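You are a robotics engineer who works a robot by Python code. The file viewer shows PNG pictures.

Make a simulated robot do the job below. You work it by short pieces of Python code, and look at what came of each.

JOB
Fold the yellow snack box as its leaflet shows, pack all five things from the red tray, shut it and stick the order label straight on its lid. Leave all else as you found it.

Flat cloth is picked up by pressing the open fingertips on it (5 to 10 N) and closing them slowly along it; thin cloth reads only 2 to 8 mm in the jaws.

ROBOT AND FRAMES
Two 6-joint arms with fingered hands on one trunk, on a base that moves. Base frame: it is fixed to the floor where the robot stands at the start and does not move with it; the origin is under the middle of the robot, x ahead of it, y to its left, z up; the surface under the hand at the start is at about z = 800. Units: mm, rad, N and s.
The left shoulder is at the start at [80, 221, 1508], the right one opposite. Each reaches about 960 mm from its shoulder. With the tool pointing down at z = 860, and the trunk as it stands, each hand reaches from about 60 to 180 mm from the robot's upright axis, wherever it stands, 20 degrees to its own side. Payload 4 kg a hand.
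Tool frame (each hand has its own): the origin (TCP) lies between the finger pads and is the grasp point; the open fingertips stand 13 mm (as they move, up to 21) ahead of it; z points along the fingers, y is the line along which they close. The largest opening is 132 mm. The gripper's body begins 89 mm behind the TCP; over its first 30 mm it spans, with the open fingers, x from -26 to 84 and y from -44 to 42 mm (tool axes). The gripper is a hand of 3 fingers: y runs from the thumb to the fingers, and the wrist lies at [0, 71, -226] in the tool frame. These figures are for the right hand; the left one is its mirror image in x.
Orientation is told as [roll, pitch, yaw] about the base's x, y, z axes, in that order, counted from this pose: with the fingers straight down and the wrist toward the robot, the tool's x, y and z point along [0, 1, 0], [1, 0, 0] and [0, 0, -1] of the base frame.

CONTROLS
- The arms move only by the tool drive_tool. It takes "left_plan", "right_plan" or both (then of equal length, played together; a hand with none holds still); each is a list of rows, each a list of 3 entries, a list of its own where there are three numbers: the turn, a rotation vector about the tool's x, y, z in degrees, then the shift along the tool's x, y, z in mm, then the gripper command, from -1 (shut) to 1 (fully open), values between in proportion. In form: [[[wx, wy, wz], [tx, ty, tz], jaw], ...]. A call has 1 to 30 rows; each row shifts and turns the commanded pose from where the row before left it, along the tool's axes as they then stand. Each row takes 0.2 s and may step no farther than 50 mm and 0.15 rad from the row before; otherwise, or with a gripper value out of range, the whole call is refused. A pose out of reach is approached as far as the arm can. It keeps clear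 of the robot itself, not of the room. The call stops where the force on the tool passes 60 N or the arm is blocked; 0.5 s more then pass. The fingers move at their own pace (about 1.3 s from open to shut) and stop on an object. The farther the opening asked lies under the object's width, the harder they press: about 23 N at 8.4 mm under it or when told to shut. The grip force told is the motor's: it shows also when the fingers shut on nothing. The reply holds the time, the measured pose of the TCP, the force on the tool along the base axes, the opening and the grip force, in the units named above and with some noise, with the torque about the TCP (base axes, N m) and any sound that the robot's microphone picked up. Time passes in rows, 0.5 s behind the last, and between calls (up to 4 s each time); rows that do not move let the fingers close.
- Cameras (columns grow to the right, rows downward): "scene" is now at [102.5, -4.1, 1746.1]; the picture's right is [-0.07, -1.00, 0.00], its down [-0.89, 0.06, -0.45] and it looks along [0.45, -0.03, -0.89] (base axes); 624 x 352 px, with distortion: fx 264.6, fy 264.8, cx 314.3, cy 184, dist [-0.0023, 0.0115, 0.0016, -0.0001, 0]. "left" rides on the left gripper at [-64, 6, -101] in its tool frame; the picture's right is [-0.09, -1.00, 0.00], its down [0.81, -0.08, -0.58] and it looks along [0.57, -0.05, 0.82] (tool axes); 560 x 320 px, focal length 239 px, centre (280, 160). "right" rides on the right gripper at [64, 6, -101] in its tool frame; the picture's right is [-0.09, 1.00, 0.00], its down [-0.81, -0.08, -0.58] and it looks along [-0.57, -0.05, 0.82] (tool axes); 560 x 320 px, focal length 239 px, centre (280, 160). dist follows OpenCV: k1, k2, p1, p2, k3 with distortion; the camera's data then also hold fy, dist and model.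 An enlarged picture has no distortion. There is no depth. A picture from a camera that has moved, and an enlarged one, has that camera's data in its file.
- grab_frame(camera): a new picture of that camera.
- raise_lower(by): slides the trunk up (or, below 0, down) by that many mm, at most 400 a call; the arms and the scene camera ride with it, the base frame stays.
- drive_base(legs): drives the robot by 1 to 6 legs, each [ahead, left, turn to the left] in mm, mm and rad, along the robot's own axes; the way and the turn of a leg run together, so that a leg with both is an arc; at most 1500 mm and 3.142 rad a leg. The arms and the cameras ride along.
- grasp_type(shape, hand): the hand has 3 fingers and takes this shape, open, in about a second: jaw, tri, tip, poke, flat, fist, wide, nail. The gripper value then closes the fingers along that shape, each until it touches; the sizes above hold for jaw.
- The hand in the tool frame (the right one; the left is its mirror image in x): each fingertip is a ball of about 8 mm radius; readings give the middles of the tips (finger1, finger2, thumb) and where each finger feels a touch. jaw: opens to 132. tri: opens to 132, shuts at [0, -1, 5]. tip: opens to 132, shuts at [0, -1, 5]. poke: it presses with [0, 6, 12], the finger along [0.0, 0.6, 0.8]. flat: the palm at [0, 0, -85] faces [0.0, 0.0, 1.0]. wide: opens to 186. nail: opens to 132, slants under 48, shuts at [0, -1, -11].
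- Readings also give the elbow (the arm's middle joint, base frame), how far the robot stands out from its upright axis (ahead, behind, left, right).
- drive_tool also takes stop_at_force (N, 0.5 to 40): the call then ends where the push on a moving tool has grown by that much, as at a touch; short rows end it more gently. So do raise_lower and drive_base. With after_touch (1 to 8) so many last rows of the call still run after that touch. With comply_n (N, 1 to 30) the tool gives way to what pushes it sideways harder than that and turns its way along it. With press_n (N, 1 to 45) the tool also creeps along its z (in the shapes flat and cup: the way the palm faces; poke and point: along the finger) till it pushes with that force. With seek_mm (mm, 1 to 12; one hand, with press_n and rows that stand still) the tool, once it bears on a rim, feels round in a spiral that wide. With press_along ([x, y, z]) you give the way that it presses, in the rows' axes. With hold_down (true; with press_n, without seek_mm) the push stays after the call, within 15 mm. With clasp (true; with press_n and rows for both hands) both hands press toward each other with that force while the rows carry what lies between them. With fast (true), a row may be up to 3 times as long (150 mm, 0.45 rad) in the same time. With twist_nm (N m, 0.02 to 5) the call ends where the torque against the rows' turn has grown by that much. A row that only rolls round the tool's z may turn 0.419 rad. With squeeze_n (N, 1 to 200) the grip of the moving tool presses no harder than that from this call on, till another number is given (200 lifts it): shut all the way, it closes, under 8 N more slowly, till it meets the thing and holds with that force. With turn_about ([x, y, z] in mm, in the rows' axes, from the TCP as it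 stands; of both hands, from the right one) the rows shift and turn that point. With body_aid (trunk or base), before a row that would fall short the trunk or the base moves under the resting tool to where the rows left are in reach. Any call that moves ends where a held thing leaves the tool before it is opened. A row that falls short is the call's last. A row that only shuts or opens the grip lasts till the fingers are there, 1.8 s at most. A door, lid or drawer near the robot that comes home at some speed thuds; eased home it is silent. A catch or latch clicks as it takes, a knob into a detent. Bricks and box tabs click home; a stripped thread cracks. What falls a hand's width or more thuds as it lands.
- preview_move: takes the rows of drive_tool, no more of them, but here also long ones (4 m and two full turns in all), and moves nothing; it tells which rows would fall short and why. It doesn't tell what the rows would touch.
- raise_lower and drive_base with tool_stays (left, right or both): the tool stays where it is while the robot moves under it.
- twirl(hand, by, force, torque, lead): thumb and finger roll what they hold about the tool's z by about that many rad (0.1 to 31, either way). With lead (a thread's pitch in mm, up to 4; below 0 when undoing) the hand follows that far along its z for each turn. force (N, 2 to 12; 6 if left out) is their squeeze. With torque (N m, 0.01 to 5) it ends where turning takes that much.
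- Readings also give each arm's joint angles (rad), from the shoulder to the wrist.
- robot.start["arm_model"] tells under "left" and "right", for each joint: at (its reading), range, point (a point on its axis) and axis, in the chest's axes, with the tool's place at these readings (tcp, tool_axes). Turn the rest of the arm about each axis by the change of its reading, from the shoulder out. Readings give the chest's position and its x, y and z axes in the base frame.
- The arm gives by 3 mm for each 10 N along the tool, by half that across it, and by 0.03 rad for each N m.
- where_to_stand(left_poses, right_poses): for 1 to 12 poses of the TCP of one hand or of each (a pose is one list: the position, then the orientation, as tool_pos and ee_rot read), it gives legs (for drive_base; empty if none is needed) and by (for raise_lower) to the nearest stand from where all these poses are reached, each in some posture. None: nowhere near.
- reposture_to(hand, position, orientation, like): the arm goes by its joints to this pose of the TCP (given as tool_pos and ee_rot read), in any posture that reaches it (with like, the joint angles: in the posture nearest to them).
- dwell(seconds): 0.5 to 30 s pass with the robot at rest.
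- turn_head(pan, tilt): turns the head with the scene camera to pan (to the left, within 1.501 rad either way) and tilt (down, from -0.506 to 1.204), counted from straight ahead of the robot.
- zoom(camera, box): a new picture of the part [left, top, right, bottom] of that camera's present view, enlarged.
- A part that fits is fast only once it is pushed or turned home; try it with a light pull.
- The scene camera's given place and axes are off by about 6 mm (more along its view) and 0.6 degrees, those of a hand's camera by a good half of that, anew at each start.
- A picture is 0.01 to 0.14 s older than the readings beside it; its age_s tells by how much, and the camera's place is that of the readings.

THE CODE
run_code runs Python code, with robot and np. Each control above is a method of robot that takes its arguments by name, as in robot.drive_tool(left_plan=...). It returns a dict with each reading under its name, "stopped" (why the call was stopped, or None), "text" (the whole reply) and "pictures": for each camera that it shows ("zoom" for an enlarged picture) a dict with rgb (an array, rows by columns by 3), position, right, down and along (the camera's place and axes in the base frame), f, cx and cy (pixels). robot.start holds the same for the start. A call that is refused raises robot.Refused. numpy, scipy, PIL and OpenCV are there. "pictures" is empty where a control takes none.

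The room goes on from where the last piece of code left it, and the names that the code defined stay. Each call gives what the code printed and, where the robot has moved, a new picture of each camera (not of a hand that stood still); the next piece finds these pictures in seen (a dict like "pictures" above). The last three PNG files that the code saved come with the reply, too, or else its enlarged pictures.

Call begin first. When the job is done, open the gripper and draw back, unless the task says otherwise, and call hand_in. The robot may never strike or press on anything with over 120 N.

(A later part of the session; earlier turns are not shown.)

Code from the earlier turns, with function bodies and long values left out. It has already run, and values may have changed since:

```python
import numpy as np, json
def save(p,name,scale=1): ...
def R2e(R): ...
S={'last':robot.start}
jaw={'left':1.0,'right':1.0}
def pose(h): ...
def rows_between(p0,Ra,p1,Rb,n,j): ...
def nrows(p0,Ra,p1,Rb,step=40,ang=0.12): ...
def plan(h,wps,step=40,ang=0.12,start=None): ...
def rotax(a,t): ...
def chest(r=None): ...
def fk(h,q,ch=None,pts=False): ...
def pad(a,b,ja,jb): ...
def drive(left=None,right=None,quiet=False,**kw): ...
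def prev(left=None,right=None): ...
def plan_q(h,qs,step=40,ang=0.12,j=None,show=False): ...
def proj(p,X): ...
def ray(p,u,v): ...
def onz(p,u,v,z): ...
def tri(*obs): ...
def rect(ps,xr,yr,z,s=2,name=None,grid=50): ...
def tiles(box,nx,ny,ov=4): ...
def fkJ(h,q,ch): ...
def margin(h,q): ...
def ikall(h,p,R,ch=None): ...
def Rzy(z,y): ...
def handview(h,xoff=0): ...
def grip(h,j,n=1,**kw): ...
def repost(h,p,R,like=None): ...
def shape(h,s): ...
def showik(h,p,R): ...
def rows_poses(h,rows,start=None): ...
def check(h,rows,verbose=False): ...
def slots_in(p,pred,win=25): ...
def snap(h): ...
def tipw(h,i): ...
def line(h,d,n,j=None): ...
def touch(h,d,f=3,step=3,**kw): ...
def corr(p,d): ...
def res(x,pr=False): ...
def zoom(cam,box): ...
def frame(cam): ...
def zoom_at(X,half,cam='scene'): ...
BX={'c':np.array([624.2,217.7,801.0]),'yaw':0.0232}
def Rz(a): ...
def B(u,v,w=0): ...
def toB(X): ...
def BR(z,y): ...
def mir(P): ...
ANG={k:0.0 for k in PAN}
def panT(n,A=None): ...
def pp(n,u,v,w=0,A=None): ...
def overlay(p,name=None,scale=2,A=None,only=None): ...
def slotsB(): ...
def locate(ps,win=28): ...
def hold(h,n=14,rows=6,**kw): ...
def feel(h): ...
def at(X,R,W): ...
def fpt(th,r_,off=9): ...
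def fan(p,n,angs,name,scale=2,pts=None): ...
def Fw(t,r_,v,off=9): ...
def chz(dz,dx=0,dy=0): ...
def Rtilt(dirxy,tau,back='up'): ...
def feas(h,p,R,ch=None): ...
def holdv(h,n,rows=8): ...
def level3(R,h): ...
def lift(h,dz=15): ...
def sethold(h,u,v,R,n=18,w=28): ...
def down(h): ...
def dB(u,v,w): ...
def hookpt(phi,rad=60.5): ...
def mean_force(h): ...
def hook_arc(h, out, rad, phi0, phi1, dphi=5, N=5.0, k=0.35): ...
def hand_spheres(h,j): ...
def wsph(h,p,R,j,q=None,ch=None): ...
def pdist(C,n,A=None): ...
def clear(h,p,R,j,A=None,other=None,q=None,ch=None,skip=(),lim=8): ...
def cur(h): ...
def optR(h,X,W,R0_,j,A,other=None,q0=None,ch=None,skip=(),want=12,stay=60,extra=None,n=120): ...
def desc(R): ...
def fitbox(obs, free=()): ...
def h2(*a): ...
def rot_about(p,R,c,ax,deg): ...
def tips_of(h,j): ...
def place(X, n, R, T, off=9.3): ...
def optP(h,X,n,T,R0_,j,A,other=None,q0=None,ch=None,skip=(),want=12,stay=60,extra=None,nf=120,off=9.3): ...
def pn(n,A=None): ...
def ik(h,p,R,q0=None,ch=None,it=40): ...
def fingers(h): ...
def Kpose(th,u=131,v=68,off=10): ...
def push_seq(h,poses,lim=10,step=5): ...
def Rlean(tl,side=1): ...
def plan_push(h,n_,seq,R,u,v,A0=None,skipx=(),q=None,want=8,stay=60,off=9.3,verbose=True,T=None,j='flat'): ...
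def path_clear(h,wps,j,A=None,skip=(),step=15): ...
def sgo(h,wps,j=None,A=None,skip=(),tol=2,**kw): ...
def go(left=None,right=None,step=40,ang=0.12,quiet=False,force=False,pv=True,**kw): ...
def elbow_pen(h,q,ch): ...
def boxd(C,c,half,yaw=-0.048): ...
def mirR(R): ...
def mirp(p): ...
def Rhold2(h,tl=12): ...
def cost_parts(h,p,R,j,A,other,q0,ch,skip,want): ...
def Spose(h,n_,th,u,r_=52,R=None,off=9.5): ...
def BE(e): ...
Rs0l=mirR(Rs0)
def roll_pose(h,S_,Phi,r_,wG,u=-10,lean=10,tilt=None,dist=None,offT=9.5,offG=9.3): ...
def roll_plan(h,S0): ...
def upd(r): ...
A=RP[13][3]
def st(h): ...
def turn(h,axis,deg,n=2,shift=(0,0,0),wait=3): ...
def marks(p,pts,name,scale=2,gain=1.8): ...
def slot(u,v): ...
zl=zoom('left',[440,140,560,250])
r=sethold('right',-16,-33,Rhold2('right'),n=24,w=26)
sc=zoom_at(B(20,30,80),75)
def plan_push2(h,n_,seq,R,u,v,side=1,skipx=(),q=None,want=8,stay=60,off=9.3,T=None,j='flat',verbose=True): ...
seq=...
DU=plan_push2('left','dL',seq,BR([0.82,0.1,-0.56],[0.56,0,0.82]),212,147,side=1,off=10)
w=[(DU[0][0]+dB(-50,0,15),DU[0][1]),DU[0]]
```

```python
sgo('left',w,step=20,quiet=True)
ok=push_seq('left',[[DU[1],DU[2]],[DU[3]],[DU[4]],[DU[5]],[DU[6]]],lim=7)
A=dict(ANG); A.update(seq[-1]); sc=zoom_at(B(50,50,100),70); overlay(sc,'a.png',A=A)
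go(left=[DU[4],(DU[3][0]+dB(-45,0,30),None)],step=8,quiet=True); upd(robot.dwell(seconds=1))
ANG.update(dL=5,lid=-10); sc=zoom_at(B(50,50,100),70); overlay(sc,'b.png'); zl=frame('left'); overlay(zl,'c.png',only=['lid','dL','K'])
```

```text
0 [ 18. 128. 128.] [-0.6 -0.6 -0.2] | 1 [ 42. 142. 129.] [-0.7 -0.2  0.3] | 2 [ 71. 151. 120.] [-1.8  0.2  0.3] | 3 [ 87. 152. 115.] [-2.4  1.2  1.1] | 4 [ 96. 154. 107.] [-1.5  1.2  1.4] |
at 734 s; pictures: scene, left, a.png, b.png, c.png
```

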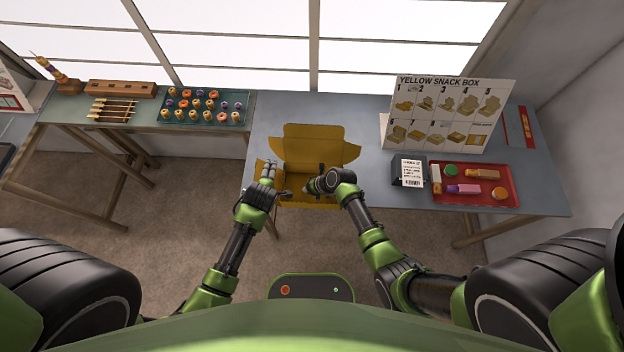

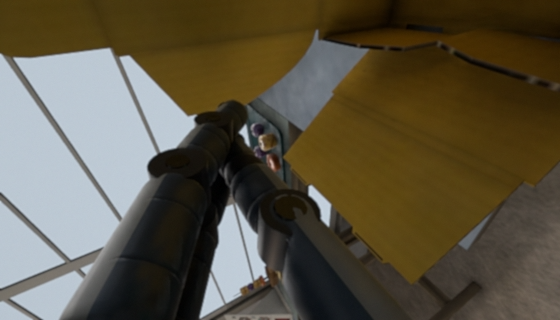

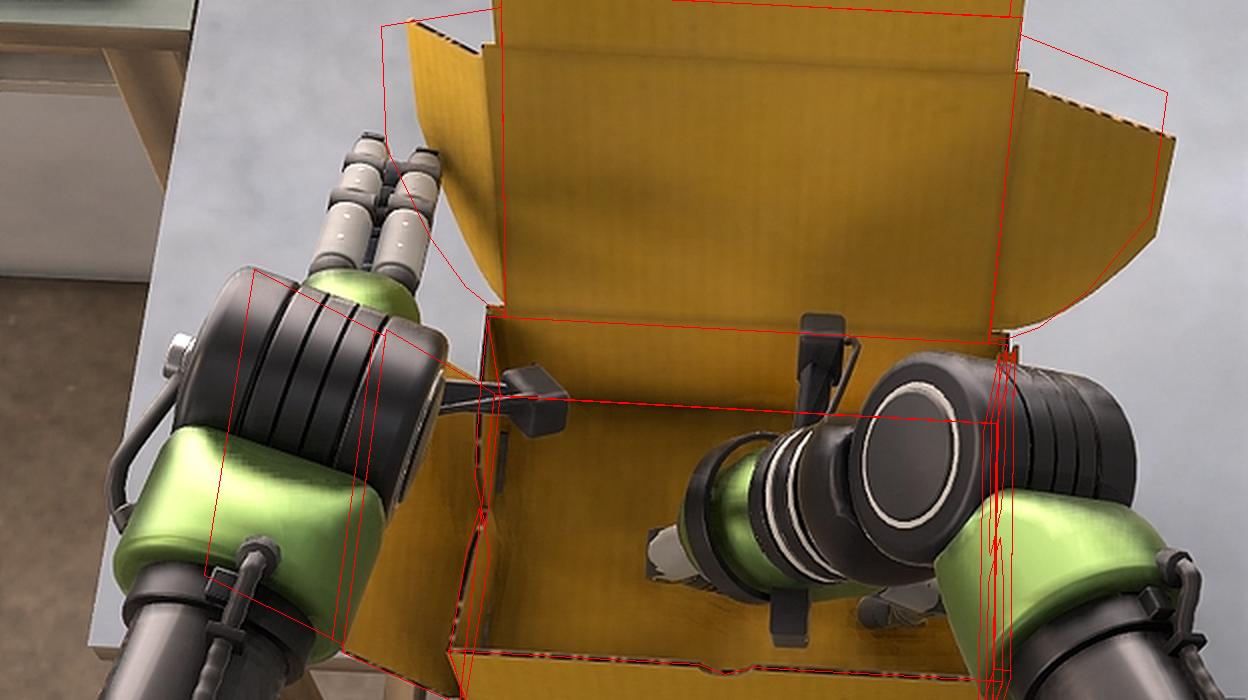

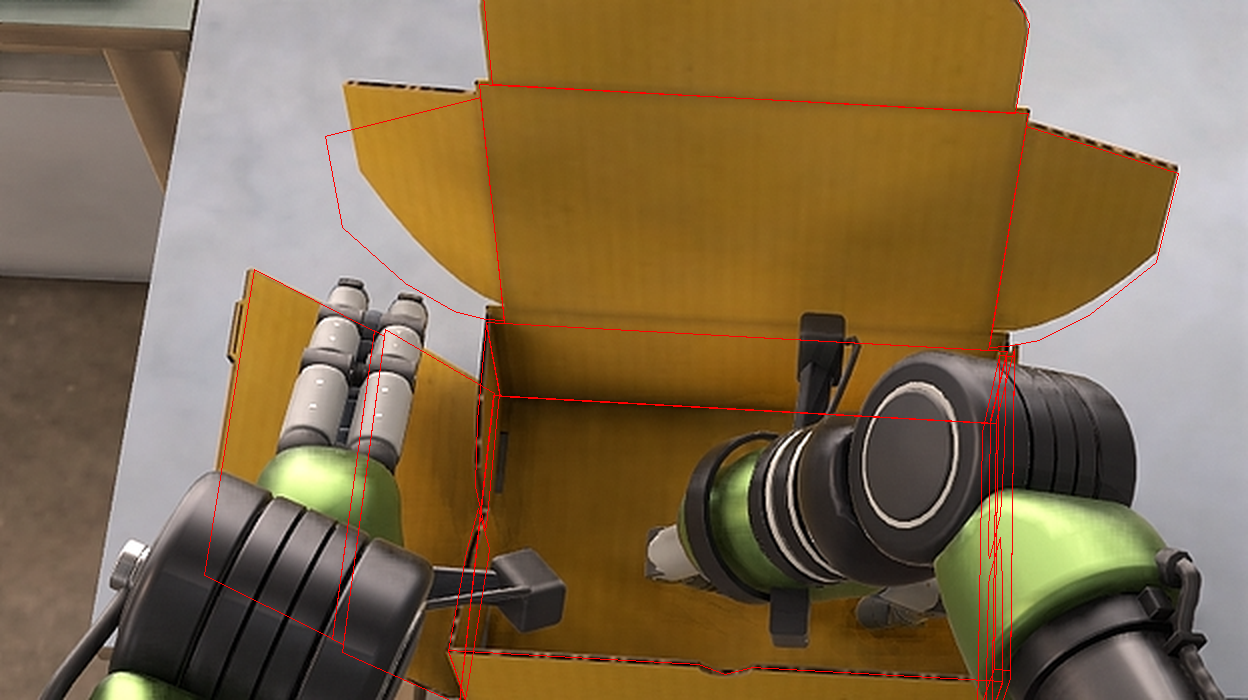

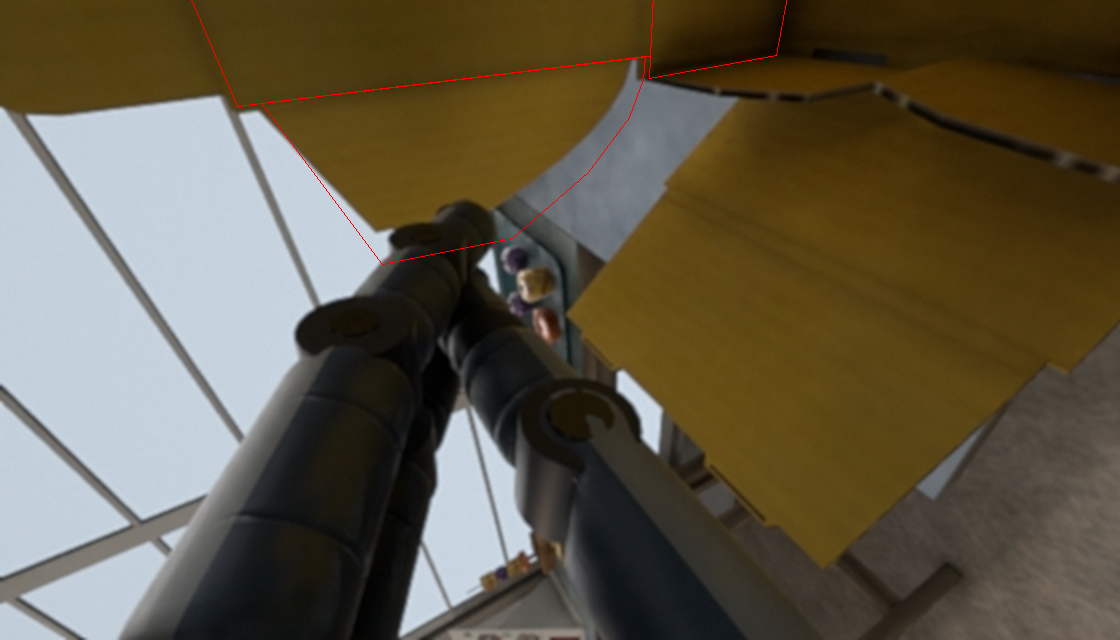

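```python
ANG.update(dL=-22,lid=-6,K=86.5)
LP=roll_plan('left',54); oth=cur('right'); q=None
for p,R,j,A in LP:
    s_=[x for x in ikall('left',p,R) if x[5]<0] if q is None else [ik('left',p,R,q)[0]]
    if not s_: print('no ik',np.round(toB(p)),desc(R)); continue
    q=s_[0]; print(np.round(q,2),round(ik('left',p,R,q)[1],1),{k:v for k,v in clear('left',p,R,j,A,oth,q)[1].items() if 'tip' not in v[1]})
sgo('left',[(B(-50,170,200),BE([0,-0.6,0]))],quiet=True)
r=shape('left','jaw'); r=grip('left',-0.27)
w=[(B(-45,200,185),BE([0,-0.3,1.0])),(B(-20,245,165),BR([0.17,-0.3,-0.94],[0,1,0])),(LP[0][0]+dB(0,12,40),LP[0][1]),LP[0][:2]]
print(path_clear('left',w,-0.27))
sgo('left',w,j=-0.27,step=20)
ok=push_seq('left',[[LP[1][:2]],[LP[2][:2]],[LP[3][:2]],[LP[4][:2]],[LP[5][:2],LP[6][:2]]],lim=9)
A=LP[6][3]; sc=zoom_at(B(0,60,60),50); overlay(sc,'a.png',A=A); overlay(frame('left'),'b.png',A=A,only=['SL','TL','IL','F'])
```

```text
[ 0.5   0.38  0.    0.66  1.2  -1.84  0.82] 0.0 {'IL': (-8.2, 't1')}
[ 0.44  0.27  0.    0.89  1.33 -1.86  0.99] 0.0 {'IL': (0.1, 't1')}
[ 0.34  0.2   0.    0.98  1.44 -1.81  1.05] 0.0 {}
[ 0.27  0.18  0.    1.    1.47 -1.74  1.05] 0.0 {}
[ 0.21  0.15  0.    1.04  1.42 -1.66  1.05] 0.0 {}
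[ 0.15  0.1   0.    1.17  1.31 -1.57  1.12] 0.0 {}
[ 0.08  0.06  0.    1.29  1.17 -1.48  1.2 ] 0.0 {}
[ 0.02  0.04  0.    1.34  1.04 -1.41  1.26] 0.0 {}
[-0.05  0.03  0.    1.38  0.91 -1.35  1.33] 0.0 {}
[-0.1   0.03  0.    1.39  0.8  -1.31  1.38] 0.0 {}
[-0.16  0.03  0.    1.39  0.67 -1.27  1.45] 0.0 {}
[-0.19  0.04  0.    1.39  0.6  -1.25  1.49] 0.0 {}
[-0.19  0.04  0.    1.38  0.59 -1.24  1.49] 0.0 {}
[-0.18  0.04  0.    1.37  0.59 -1.24  1.47] 0.0 {}
{'ik': (-2.1, '')}
Traceback (most recent call last):
  File "code113", line 12, in <module>
    sgo('left',w,j=-0.27,step=20)
    ~~~^^^^^^^^^^^^^^^^^^^^^^^^^^
  File "code67", line 13, in sgo
    if w and min(v[0] for v in w.values())<tol: raise RuntimeError('not clear %s'%w)
                                                ^^^^^^^^^^^^^^^^^^^^^^^^^^^^^^^^^^^^
RuntimeError: not clear {'ik': (-2.1, '')}
at 739 s; pictures: scene, left
```

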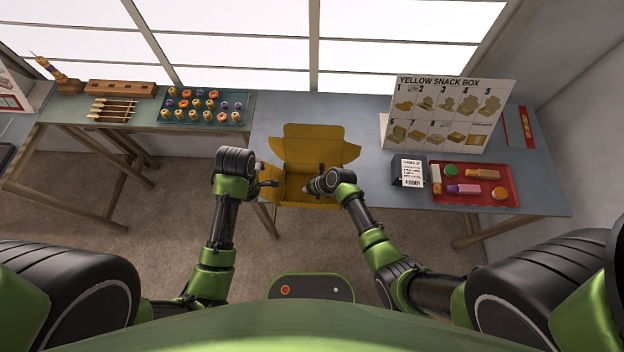

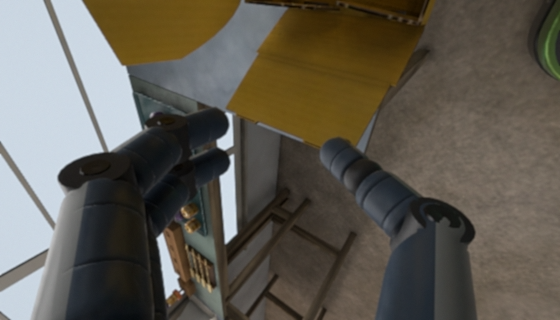

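```python
w=[(B(-50,200,180),BE([0,-0.65,0.1])),(B(-40,240,160),BE([0,-0.45,0.8])),(B(-20,250,150),BR([0.25,-0.3,-0.92],[0,1,0])),(LP[0][0]+dB(0,12,40),LP[0][1]),LP[0][:2]]
print(path_clear('left',w,-0.27))
sgo('left',w,j=-0.27,step=20)
ok=push_seq('left',[[LP[1][:2]],[LP[2][:2]],[LP[3][:2]],[LP[4][:2]],[LP[5][:2],LP[6][:2]]],lim=9)
A=LP[6][3]; sc=zoom_at(B(0,60,60),50); overlay(sc,'a.png',A=A); overlay(frame('left'),'b.png',A=A,only=['SL','TL','IL','F'])
```

```text
{}
t 745.1 stopped None
  left [529.2, 463.8, 870.0] [-0.171, 0.701, 1.511] F [0.2, -0.8, -0.3] w 47.5 gf 0.1
0 [-11. 207.  95.] [ 0.2  0.1 -0.5] | 1 [-11. 151. 112.] [-0.   0.8  0. ] | 2 [-10. 119. 103.] [0.9 2.3 0.3] | 3 [-11. 105.  92.] [0.6 3.1 2. ] | 4 [-11.  98.  75.] [0.5 1.4 2.7] |
at 758 s; pictures: scene, left, a.png, b.png
```

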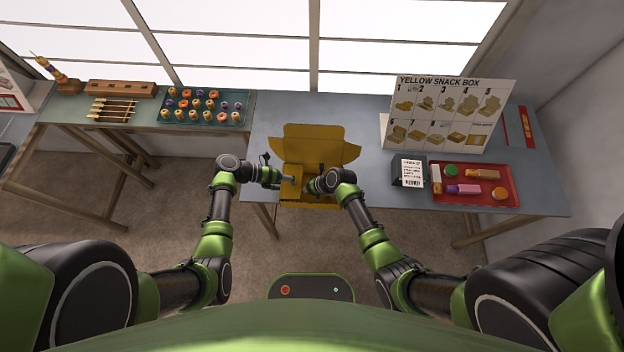

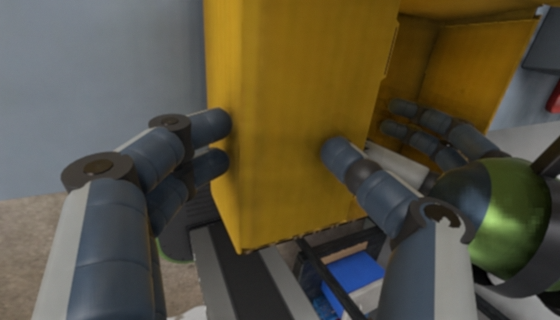

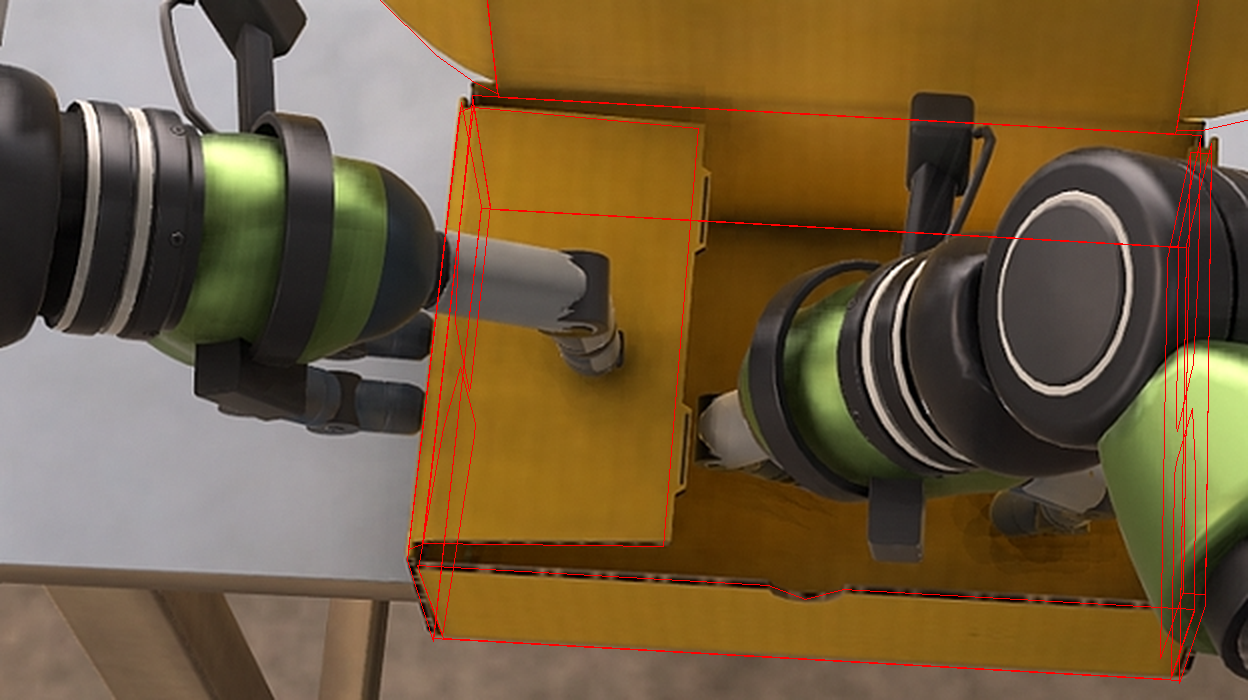

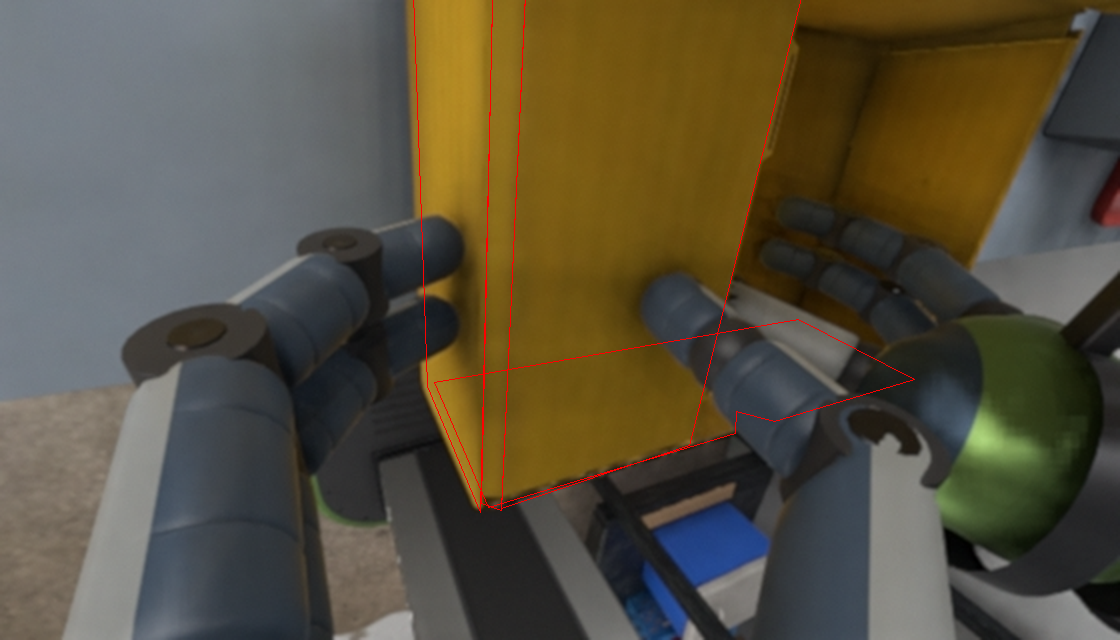

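```python
ok=push_seq('left',[[LP[7][:2]],[LP[8][:3]],[LP[9][:3]],[LP[10][:3]]],lim=9,step=4); st('left')
if ok:
    turn('left',dB(-1,0,0),1.0,2,dB(0,2,-2)); st('left')
    for k,j in enumerate((-0.68,-0.78,-0.9,-1,-1,-1,-1,-1)):
        jaw['left']=j; F=mean_force('left'); sh=np.clip(np.array([0,0.35*F[1]+(1.5 if k<3 else 0.5),0.35*F[2]]),-2.5,2.5)
        turn('left',dB(-1,0,0),2.8,2,sh); st('left')
        if S['last']['left_width']<11.3 and k>2: break
A=LP[13][3]; overlay(frame('left'),'b.png',A=A,only=['SL','TL','IL','F'])
zr=zoom('right',[0,140,120,250]); marks(zr,[slot(-39,110)],'a.png')
```

```text
0 [-10.  96.  67.] [-0.4  1.   2.3] | 1 [-9. 96. 59.] [0.3 1.5 3.2] | 2 [-10. 100.  55.] [-0.1  0.1  3.7] | 3 [-12. 101.  45.] [0.6 2.  3.9] | 
[-12.  100.9  45.4] F [0.6 2.  3.9] w 27.3 gf 1.5
[-11.7 103.8  43.2] F [ 0.6 -1.2  2.6] w 29.3 gf 0.4
[-13.2 106.4  42.4] F [ 0.5  1.4 -0.2] w 21.9 gf 4.3
[-13.5 108.3  43.2] F [0.8 3.  0.5] w 19.1 gf 13.2
[-12.6 111.1  43.1] F [0.1 0.5 0.5] w 17.7 gf 16.4
[-14.1 110.2  43.1] F [ 0.  -0.1  0. ] w 18.0 gf 15.8
[-14.  110.7  42.9] F [ 0.2  0.5 -0.3] w 18.0 gf 23.2
[-12.9 111.5  42.2] F [-0.4  0.8  0.1] w 18.1 gf 23.6
[-13.4 112.   43.6] F [0.5 1.7 0. ] w 18.0 gf 22.8
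[-12.8 113.2  42.1] F [0.1 1.8 0.3] w 17.5 gf 23.0
at 776 s; pictures: scene, left, b.png, a.png
```

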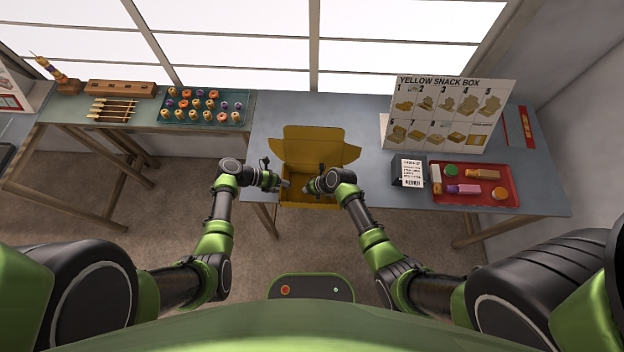

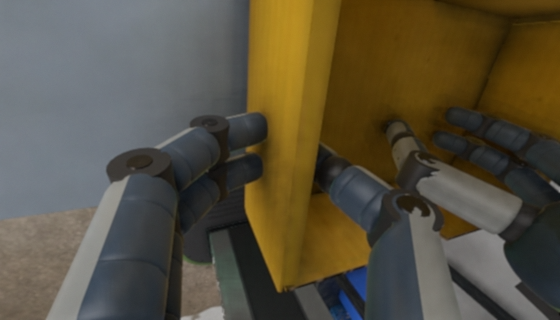

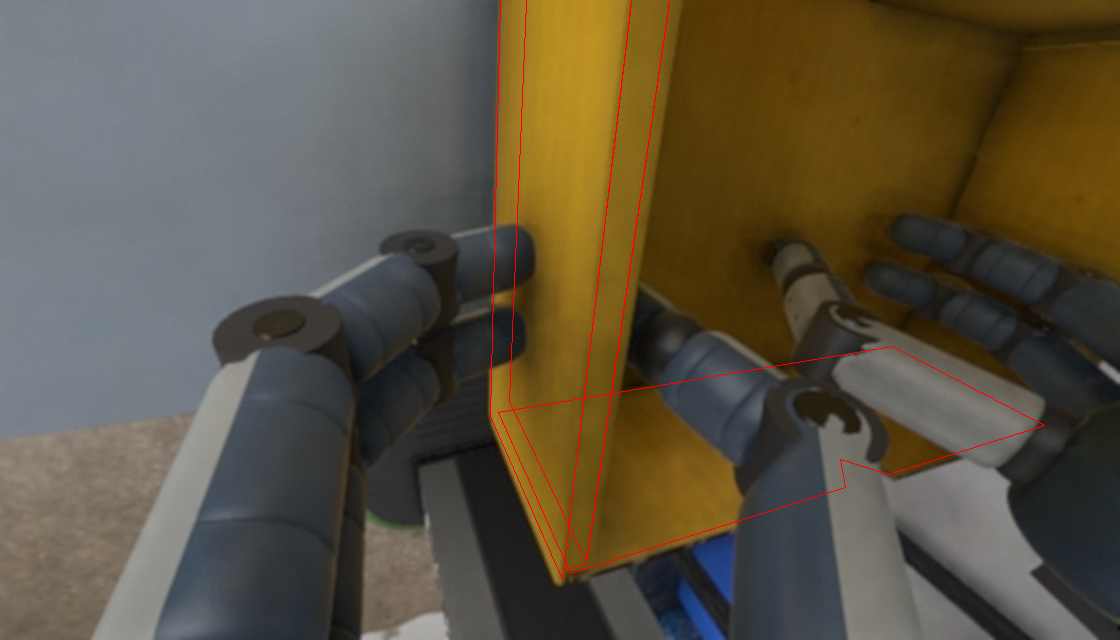

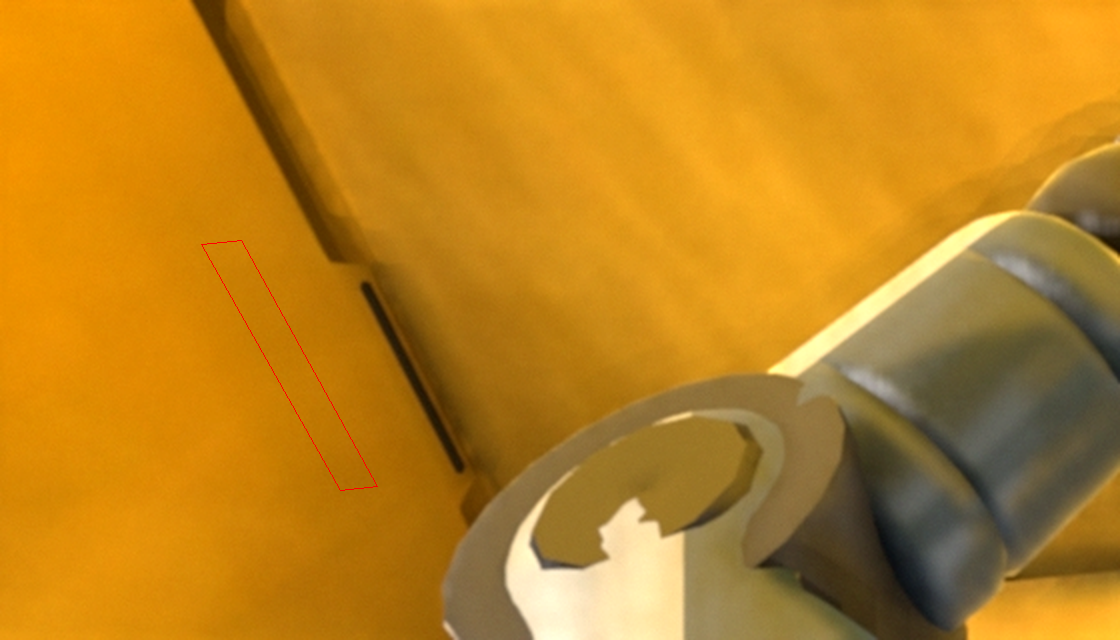

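```python
import inspect, time
r=upd(robot.dwell(seconds=0.5)); print(r['text'])
st('left'); print(np.round(fingers('left'),1) if not isinstance(fingers('left'),dict) else fingers('left'))
for i in range(3): print(np.round(toB(tipw('left',i)),1))
z=zoom_at(B(0,40,30),70); save(z,'a.png')
zr=zoom('right',[0,100,200,280]); marks(zr,[slot(-39,110),slot(39,110)],'b.png',scale=1)
save(frame('left'),'c.png')
```

```text
time_s: 778.2
left_tool_pos: [518.9, 331.8, 843.0]
left_ee_rot: [-0.174, 0.367, 1.506]
left_force: [-0.8, 2.4, -0.9]
left_mean force: [-0.83, 1.87, -0.06]
left_wrist_torque: [0.23, 0.0, -0.02]
left_width: 16.9
left_finger_force: 23.2
left_shape: jaw
left_fingertips: [[-11.5, 11.1, 5.2], [13.0, 13.0, 2.7], [-0.5, -13.8, 1.9]]
left_touch: [[-11.5, 6.2, 4.9], [12.1, 8.1, 4.4], [0.0, -7.9, 0.5]]
left_joint angles: [0.086, 0.061, 0.0, 1.229, 1.091, -1.438, 1.138]
left_elbow: [170.4, 452.2, 1156.1]
right_tool_pos: [508.2, 189.4, 819.1]
right_ee_rot: [0.201, -0.045, -1.631]
right_force: [-1.3, -0.8, 24.3]
right_mean force: [-1.43, -1.06, 24.66]
right_still pressing with: 24
right_wrist_torque: [0.06, 0.19, 0.02]
right_width: 45.9
right_finger_force: 0.6
right_shape: jaw
right_fingertips: [[12.5, 29.4, 5.3], [-11.7, 30.0, 4.1], [0.0, -29.2, 3.0]]
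right_touch: [-, [-15.5, 30.8, 12.8], [-4.3, -31.2, 13.0]]
right_joint angles: [-0.349, 0.016, 0.0, 1.332, 0.634, -0.993, 1.646]
right_elbow: [151.7, 16.6, 1154.6]
trunk travel left (down, up): [-782.0, 58.0]
robot x, y, heading: [29.3, 222.1, 0.002]
stands out: [558.0, 290.0, 313.0, 312.0]
chest position: [32.4, 225.5, 1529.4]
chest axes: [[1.0, 0.0011, -0.0001], [-0.0011, 1.0, -0.0006], [0.0001, 0.0006, 1.0]]
head pan, tilt: [0.0, 1.15]
[-12.7 113.4  42. ] F [-0.8  1.9 -0.1] w 16.9 gf 23.2
[[-11.5  11.1   5.2]
 [ 13.   13.    2.7]]
[ -0.4 122.5  35.1]
[-25.  123.8  32.8]
[-12.   99.8  45.3]
at 779 s; pictures: scene, a.png, b.png, c.png
```

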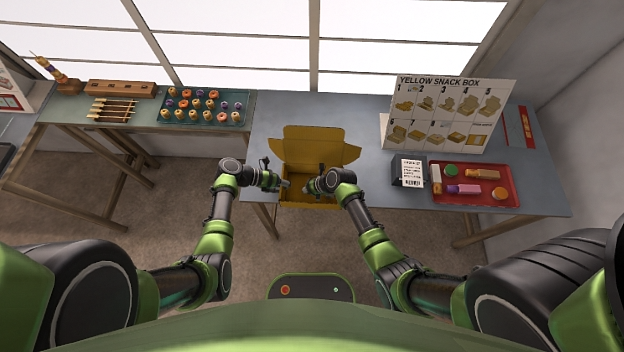

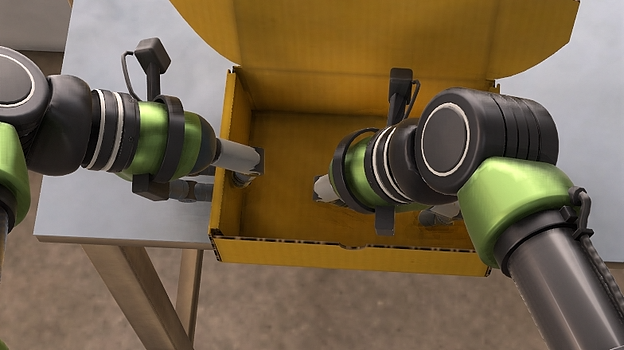

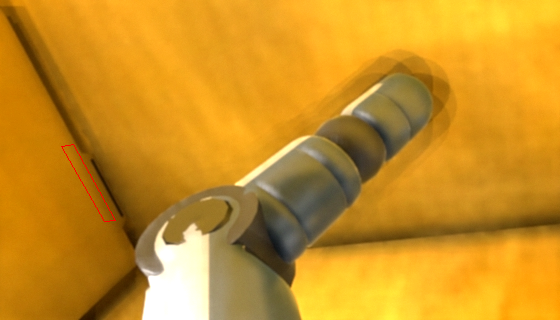

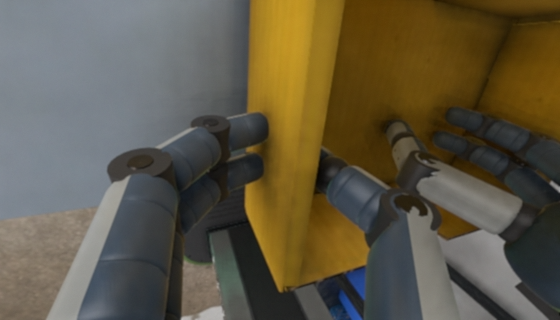

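```python
def pinchL(u,v,w,t,lean=10):
    t=np.radians(t); y=np.array([0,np.cos(t),-np.sin(t)]); z=np.array([0,y[2],-y[1]]); z=z*np.cos(np.radians(lean))+np.array([np.sin(np.radians(lean)),0,0])
    R=BR(z,y); return at(B(u,v,w),R,[0,0,4.3]),R
p,R=pose('left'); print(np.round(Rz(BX['yaw']).T@R,2))
for j in (-0.8,-0.68,-0.58):
    grip('left',j,3); st('left'); print(feel('left'))
z=zoom_at(B(0,80,30),50); save(z,'a.png')
zr=zoom('right',[0,140,120,250]); marks(zr,[slot(-39,110),slot(39,110)],'b.png',scale=1.5)
```

```text
[[-0.99  0.01  0.17]
 [-0.06  0.93 -0.35]
 [-0.16 -0.36 -0.92]]
[-12.5 112.3  43.3] F [-0.7  2.6 -0.2] w 16.6 gf 8.5
['left_touch: [[-11.4, 6.9, 6.7], [11.7, 7.7, 7.2], [-0.6, -7.1, -0.9]]']
[-12.6 112.1  43.6] F [-0.2  1.  -0.1] w 20.7 gf 0.2
[]
[-12.6 112.2  43.6] F [-0.   0.1 -0.1] w 27.2 gf 0.1
[]
at 782 s; pictures: scene, left, a.png, b.png
```

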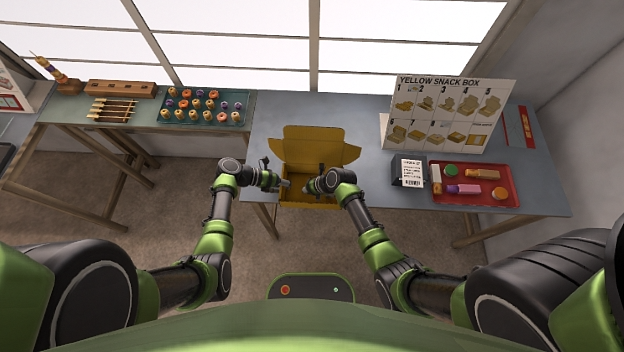

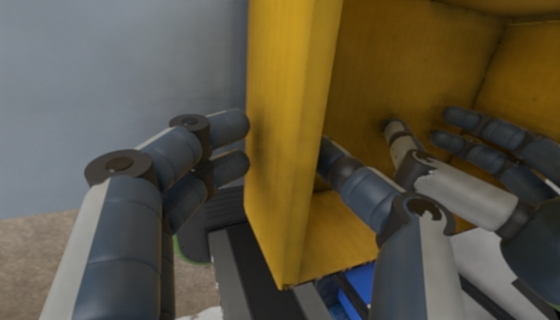

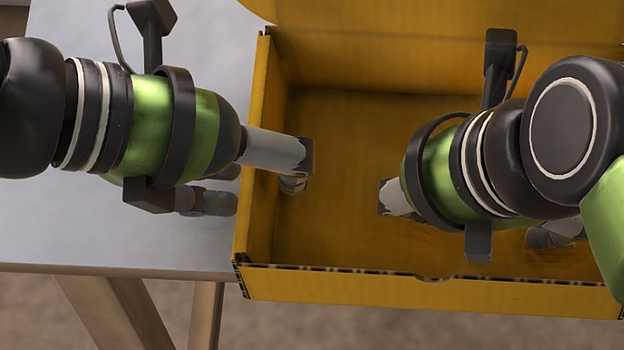

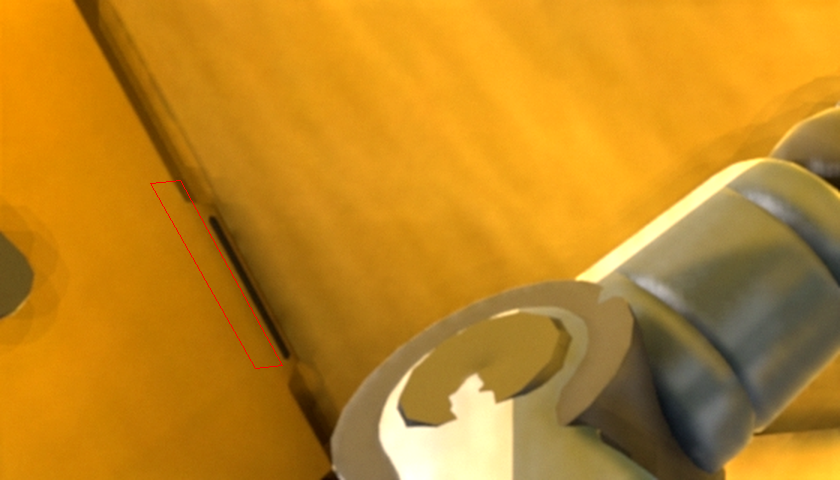

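```python
p,R=pinchL(-8,109,42,0)
go(left=[(p,R,-0.5)],step=5,ang=0.06,quiet=True); st('left'); print(feel('left'))
p,R=pinchL(-8,109,20,0)
go(left=[(p,R,-0.5)],step=5,ang=0.06,quiet=True,stop_at_force=4); st('left'); print(feel('left'))
for j in (-0.65,-0.75,-0.85,-1):
    grip('left',j,3); st('left'); print(feel('left'), np.round([toB(tipw('left',i)) for i in range(3)],1).tolist())
zr=zoom('right',[0,140,120,250]); marks(zr,[slot(-39,110),slot(39,110)],'b.png',scale=1.5)
```

```text
[ -8.8 109.7  45.5] F [ 0.2 -0.2  0.3] w 33.1 gf 0.0
[]
[ -8.  107.1  23.2] F [ 0.3  0.3 -0.6] w 33.1 gf 0.0
[]
[ -7.9 107.2  23.1] F [-0.4  0.3 -0.2] w 22.8 gf 0.0
[] [[3.8, 127.2, 20.7], [-18.8, 127.5, 15.9], [-6.6, 87.0, 19.5]]
[ -8.  107.1  23.1] F [0.  1.4 0.3] w 15.7 gf 0.1
[] [[4.7, 124.3, 19.1], [-17.8, 123.1, 15.1], [-7.3, 90.0, 19.4]]
[ -7.6 109.7  23.3] F [ 0.2  2.  -0.1] w 12.6 gf 8.8
['left_touch: [[-11.5, 7.4, 5.4], [11.8, 7.9, 5.6], [-0.1, -4.7, 3.1]]'] [[5.2, 124.1, 20.7], [-18.5, 123.8, 16.4], [-7.2, 98.6, 21.6]]
[ -7.3 110.5  22.5] F [ 0.7  3.9 -0. ] w 11.7 gf 22.9
['left_touch: [[-11.2, 7.0, 3.8], [12.5, 7.1, 3.3], [-0.7, -2.0, 1.3]]'] [[5.6, 121.7, 20.9], [-18.1, 123.2, 15.4], [-7.3, 102.7, 21.1]]
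at 791 s; pictures: scene, left, b.png
```

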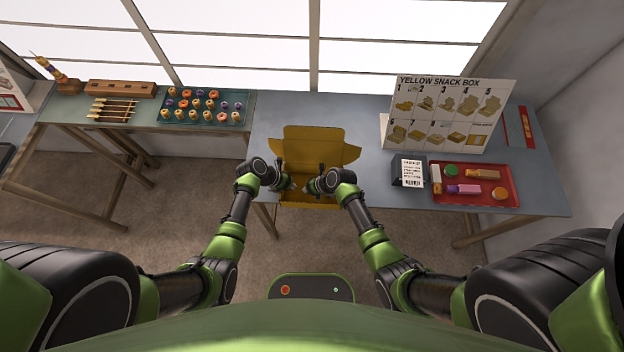

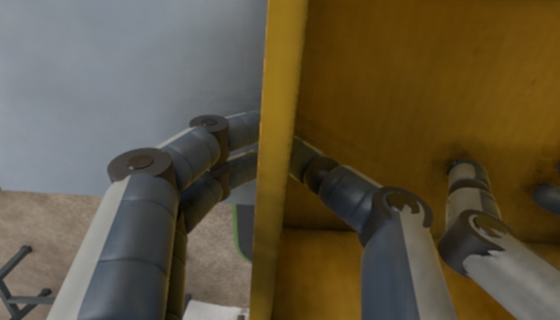

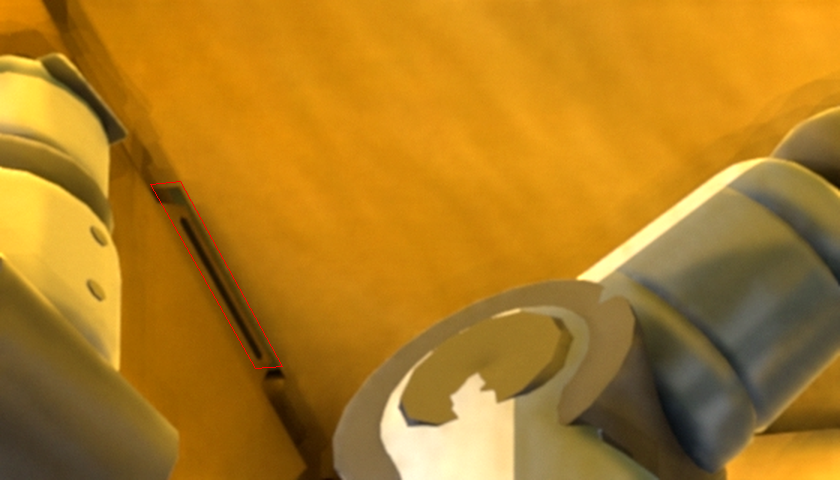

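```python
for j in (-0.85,-0.8,-0.7,-0.55):
    grip('left',j,3); st('left'); print(feel('left'))
zr=zoom('right',[0,140,120,250]); marks(zr,[slot(-39,110),slot(39,110)],'b.png',scale=1.5)
```

```text
>> heard: click, click
[ -7.5 111.2  22.9] F [-0.2  2.9  0.4] w 12.9 gf 6.2
['left_touch: [[-11.4, 6.1, 5.1], [12.8, 7.1, 4.7], -]']
[ -8.2 109.3  22.8] F [-0.2  1.9  0.2] w 12.2 gf 0.1
[]
[ -8.1 109.3  22.7] F [-0.   0.4  0.2] w 17.7 gf 0.1
[]
[ -8.1 109.4  22.7] F [-0.2 -0.3  0. ] w 29.5 gf 0.0
[]
at 796 s; pictures: scene, left, b.png
```

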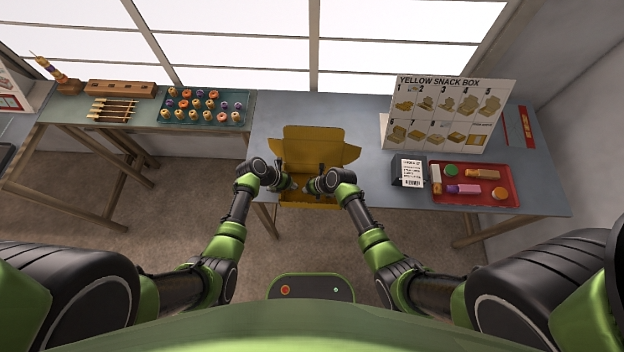

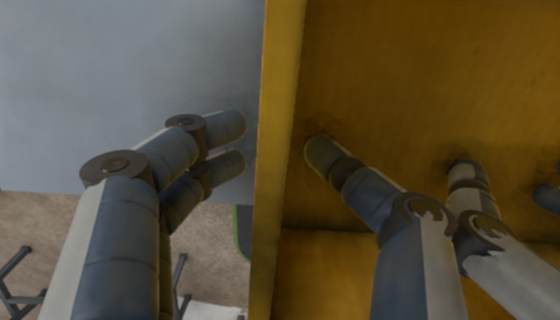

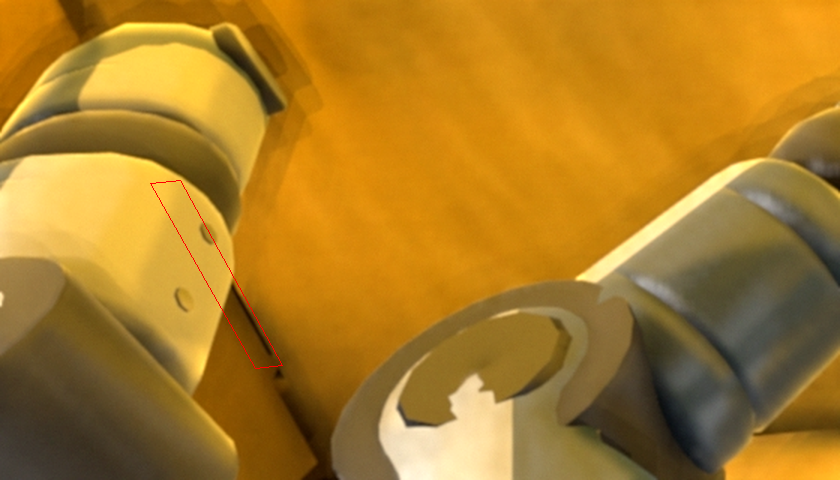

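```python
ANG.update(SL=90,TL=90,IL=90,eFL=90,eKL=90)
r=drive(left=line('left',[0,0,110],10),quiet=True); st('left')
r=lift('right',15); st('right')
r=drive(right=line('right',[0,0,100],8),quiet=True); st('right')
print(S['last']['left_joint angles'],S['last']['right_joint angles'])
pl,Rl=pose('left'); pr,Rr=pose('right')
go(left=[(pl+np.array([-30,90,40]),Rl)],right=[(pr+np.array([-30,-170,50]),Rr)],quiet=True)
z=zoom_at(B(60,0,30),80); overlay(z,'a.png',scale=2); save(z,'b.png')
```

```text
[ -8.6 109.8 133.2] F [0.1 0.9 0.6] w 29.5 gf 0.0
[-17.7 -33.1  21.7] F [-0.3 -0.1  0.3] w 45.4 gf 0.2
[-18.6 -33.1 121.1] F [ 0.7 -0.7  0. ] w 45.5 gf 0.1
[-0.122, -0.012, 0.0, 1.702, 0.688, -1.482, 1.587] [-0.351, -0.045, 0.0, 1.71, 0.543, -1.26, 1.845]
at 804 s; pictures: scene, right, left, a.png, b.png
```

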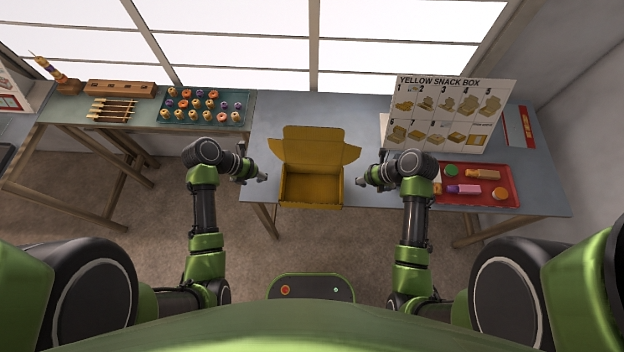

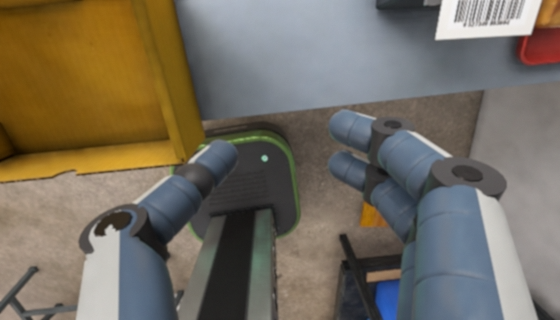

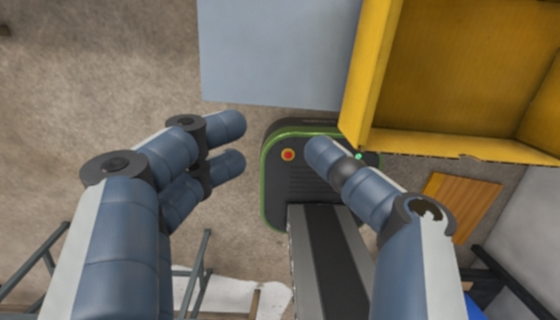

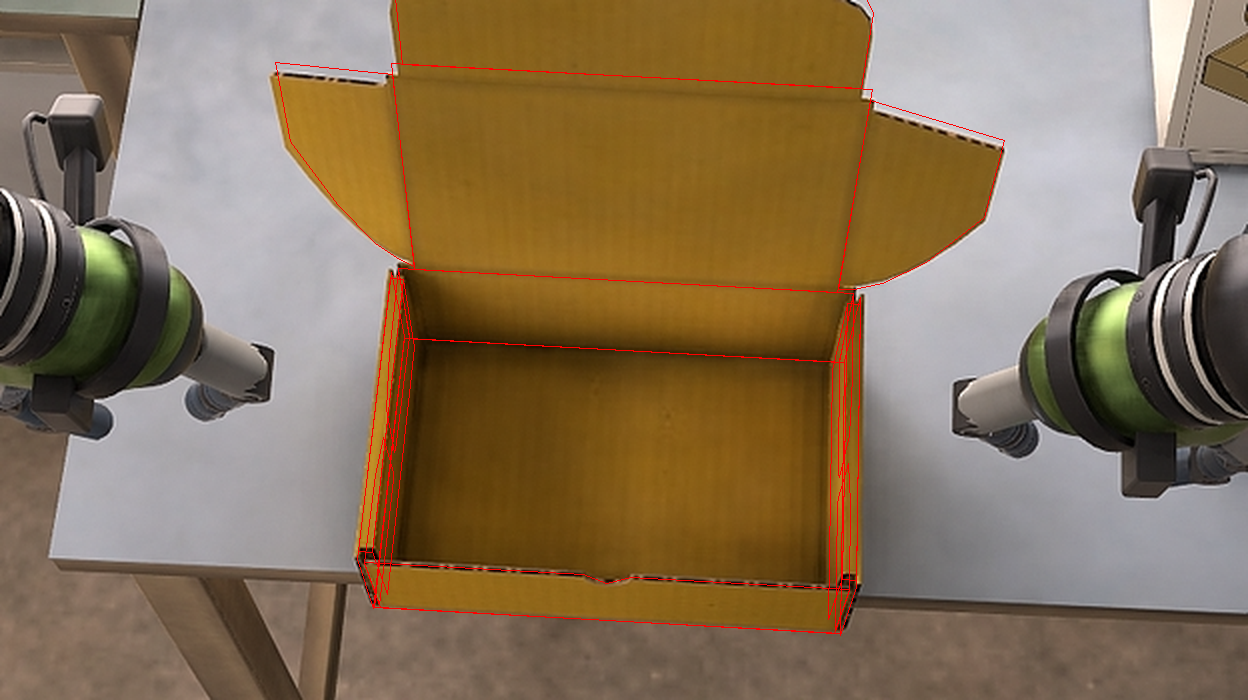

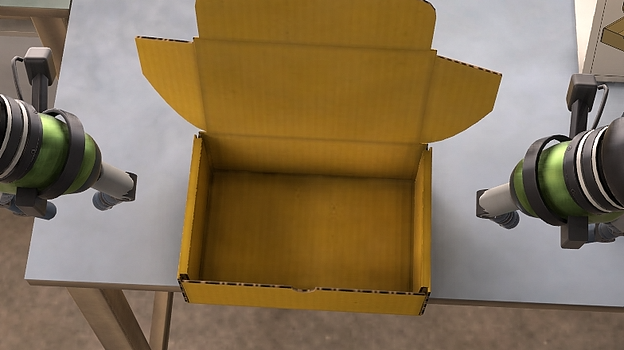

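```python
p,R=pinchL(-12,111.5,125,0)
go(left=[(p,R,-0.35)],quiet=True)
p,R=pinchL(-12,111.5,30,0)
r=go(left=[(p,R,-0.35)],step=12,quiet=True,stop_at_force=4); st('left'); print(r['stopped'])
grip('left',-1,4); st('left'); print(feel('left'))
p0,R0=pose('left')
r=drive(left=line('left',dB(48,0,1.0),10),quiet=True); st('left')
p1,R1=pose('left'); print(p1-p0)
grip('left',-0.35,4)
r=drive(left=line('left',[0,0,110],8),quiet=True)
BX['c']=BX['c']+np.array([p1[0]-p0[0],p1[1]-p0[1],0])
pl,Rl=pose('left'); go(left=[(pl+np.array([-60,90,40]),Rl)],quiet=True)
z=zoom_at(B(60,0,30),80); overlay(z,'a.png',scale=2)
```

```text
[-14.  113.9  34.3] F [0.4 0.3 0.1] w 42.6 gf 0.0
None
  >> heard: click, click
[-14.  114.   34.2] F [ 0.  -0.2  0. ] w 7.6 gf 23.1
['left_touch: [[-12.9, 6.5, 3.6], [12.4, 7.1, 5.8], [-0.4, -2.3, 2.7]]']
[-8.4 66.1 33.2] F [ 0.2  4.6 10.3] w 8.0 gf 23.0
[  2.8 -48.1  -1. ]
Traceback (most recent call last):
  File "code122", line 12, in <module>
    pl,Rl=pose('left'); go(left=[(pl+np.array([-60,90,40]),Rl)],quiet=True)
                        ~~^^^^^^^^^^^^^^^^^^^^^^^^^^^^^^^^^^^^^^^^^^^^^^^^^
  File "code74", line 10, in go
    jaw.update(j0); raise RuntimeError('path bad %s %s'%(h,c))
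                    ^^^^^^^^^^^^^^^^^^^^^^^^^^^^^^^^^^^^^^^^^^
RuntimeError: path bad left {'err': 99.8, 'margin': 0.0, 'sing': 0.81, 'jump': 1.29, 'q': [-0.17, -0.37, 0.0, 2.11, 0.0, -0.86, 3.0]}
at 819 s; pictures: scene, left
```

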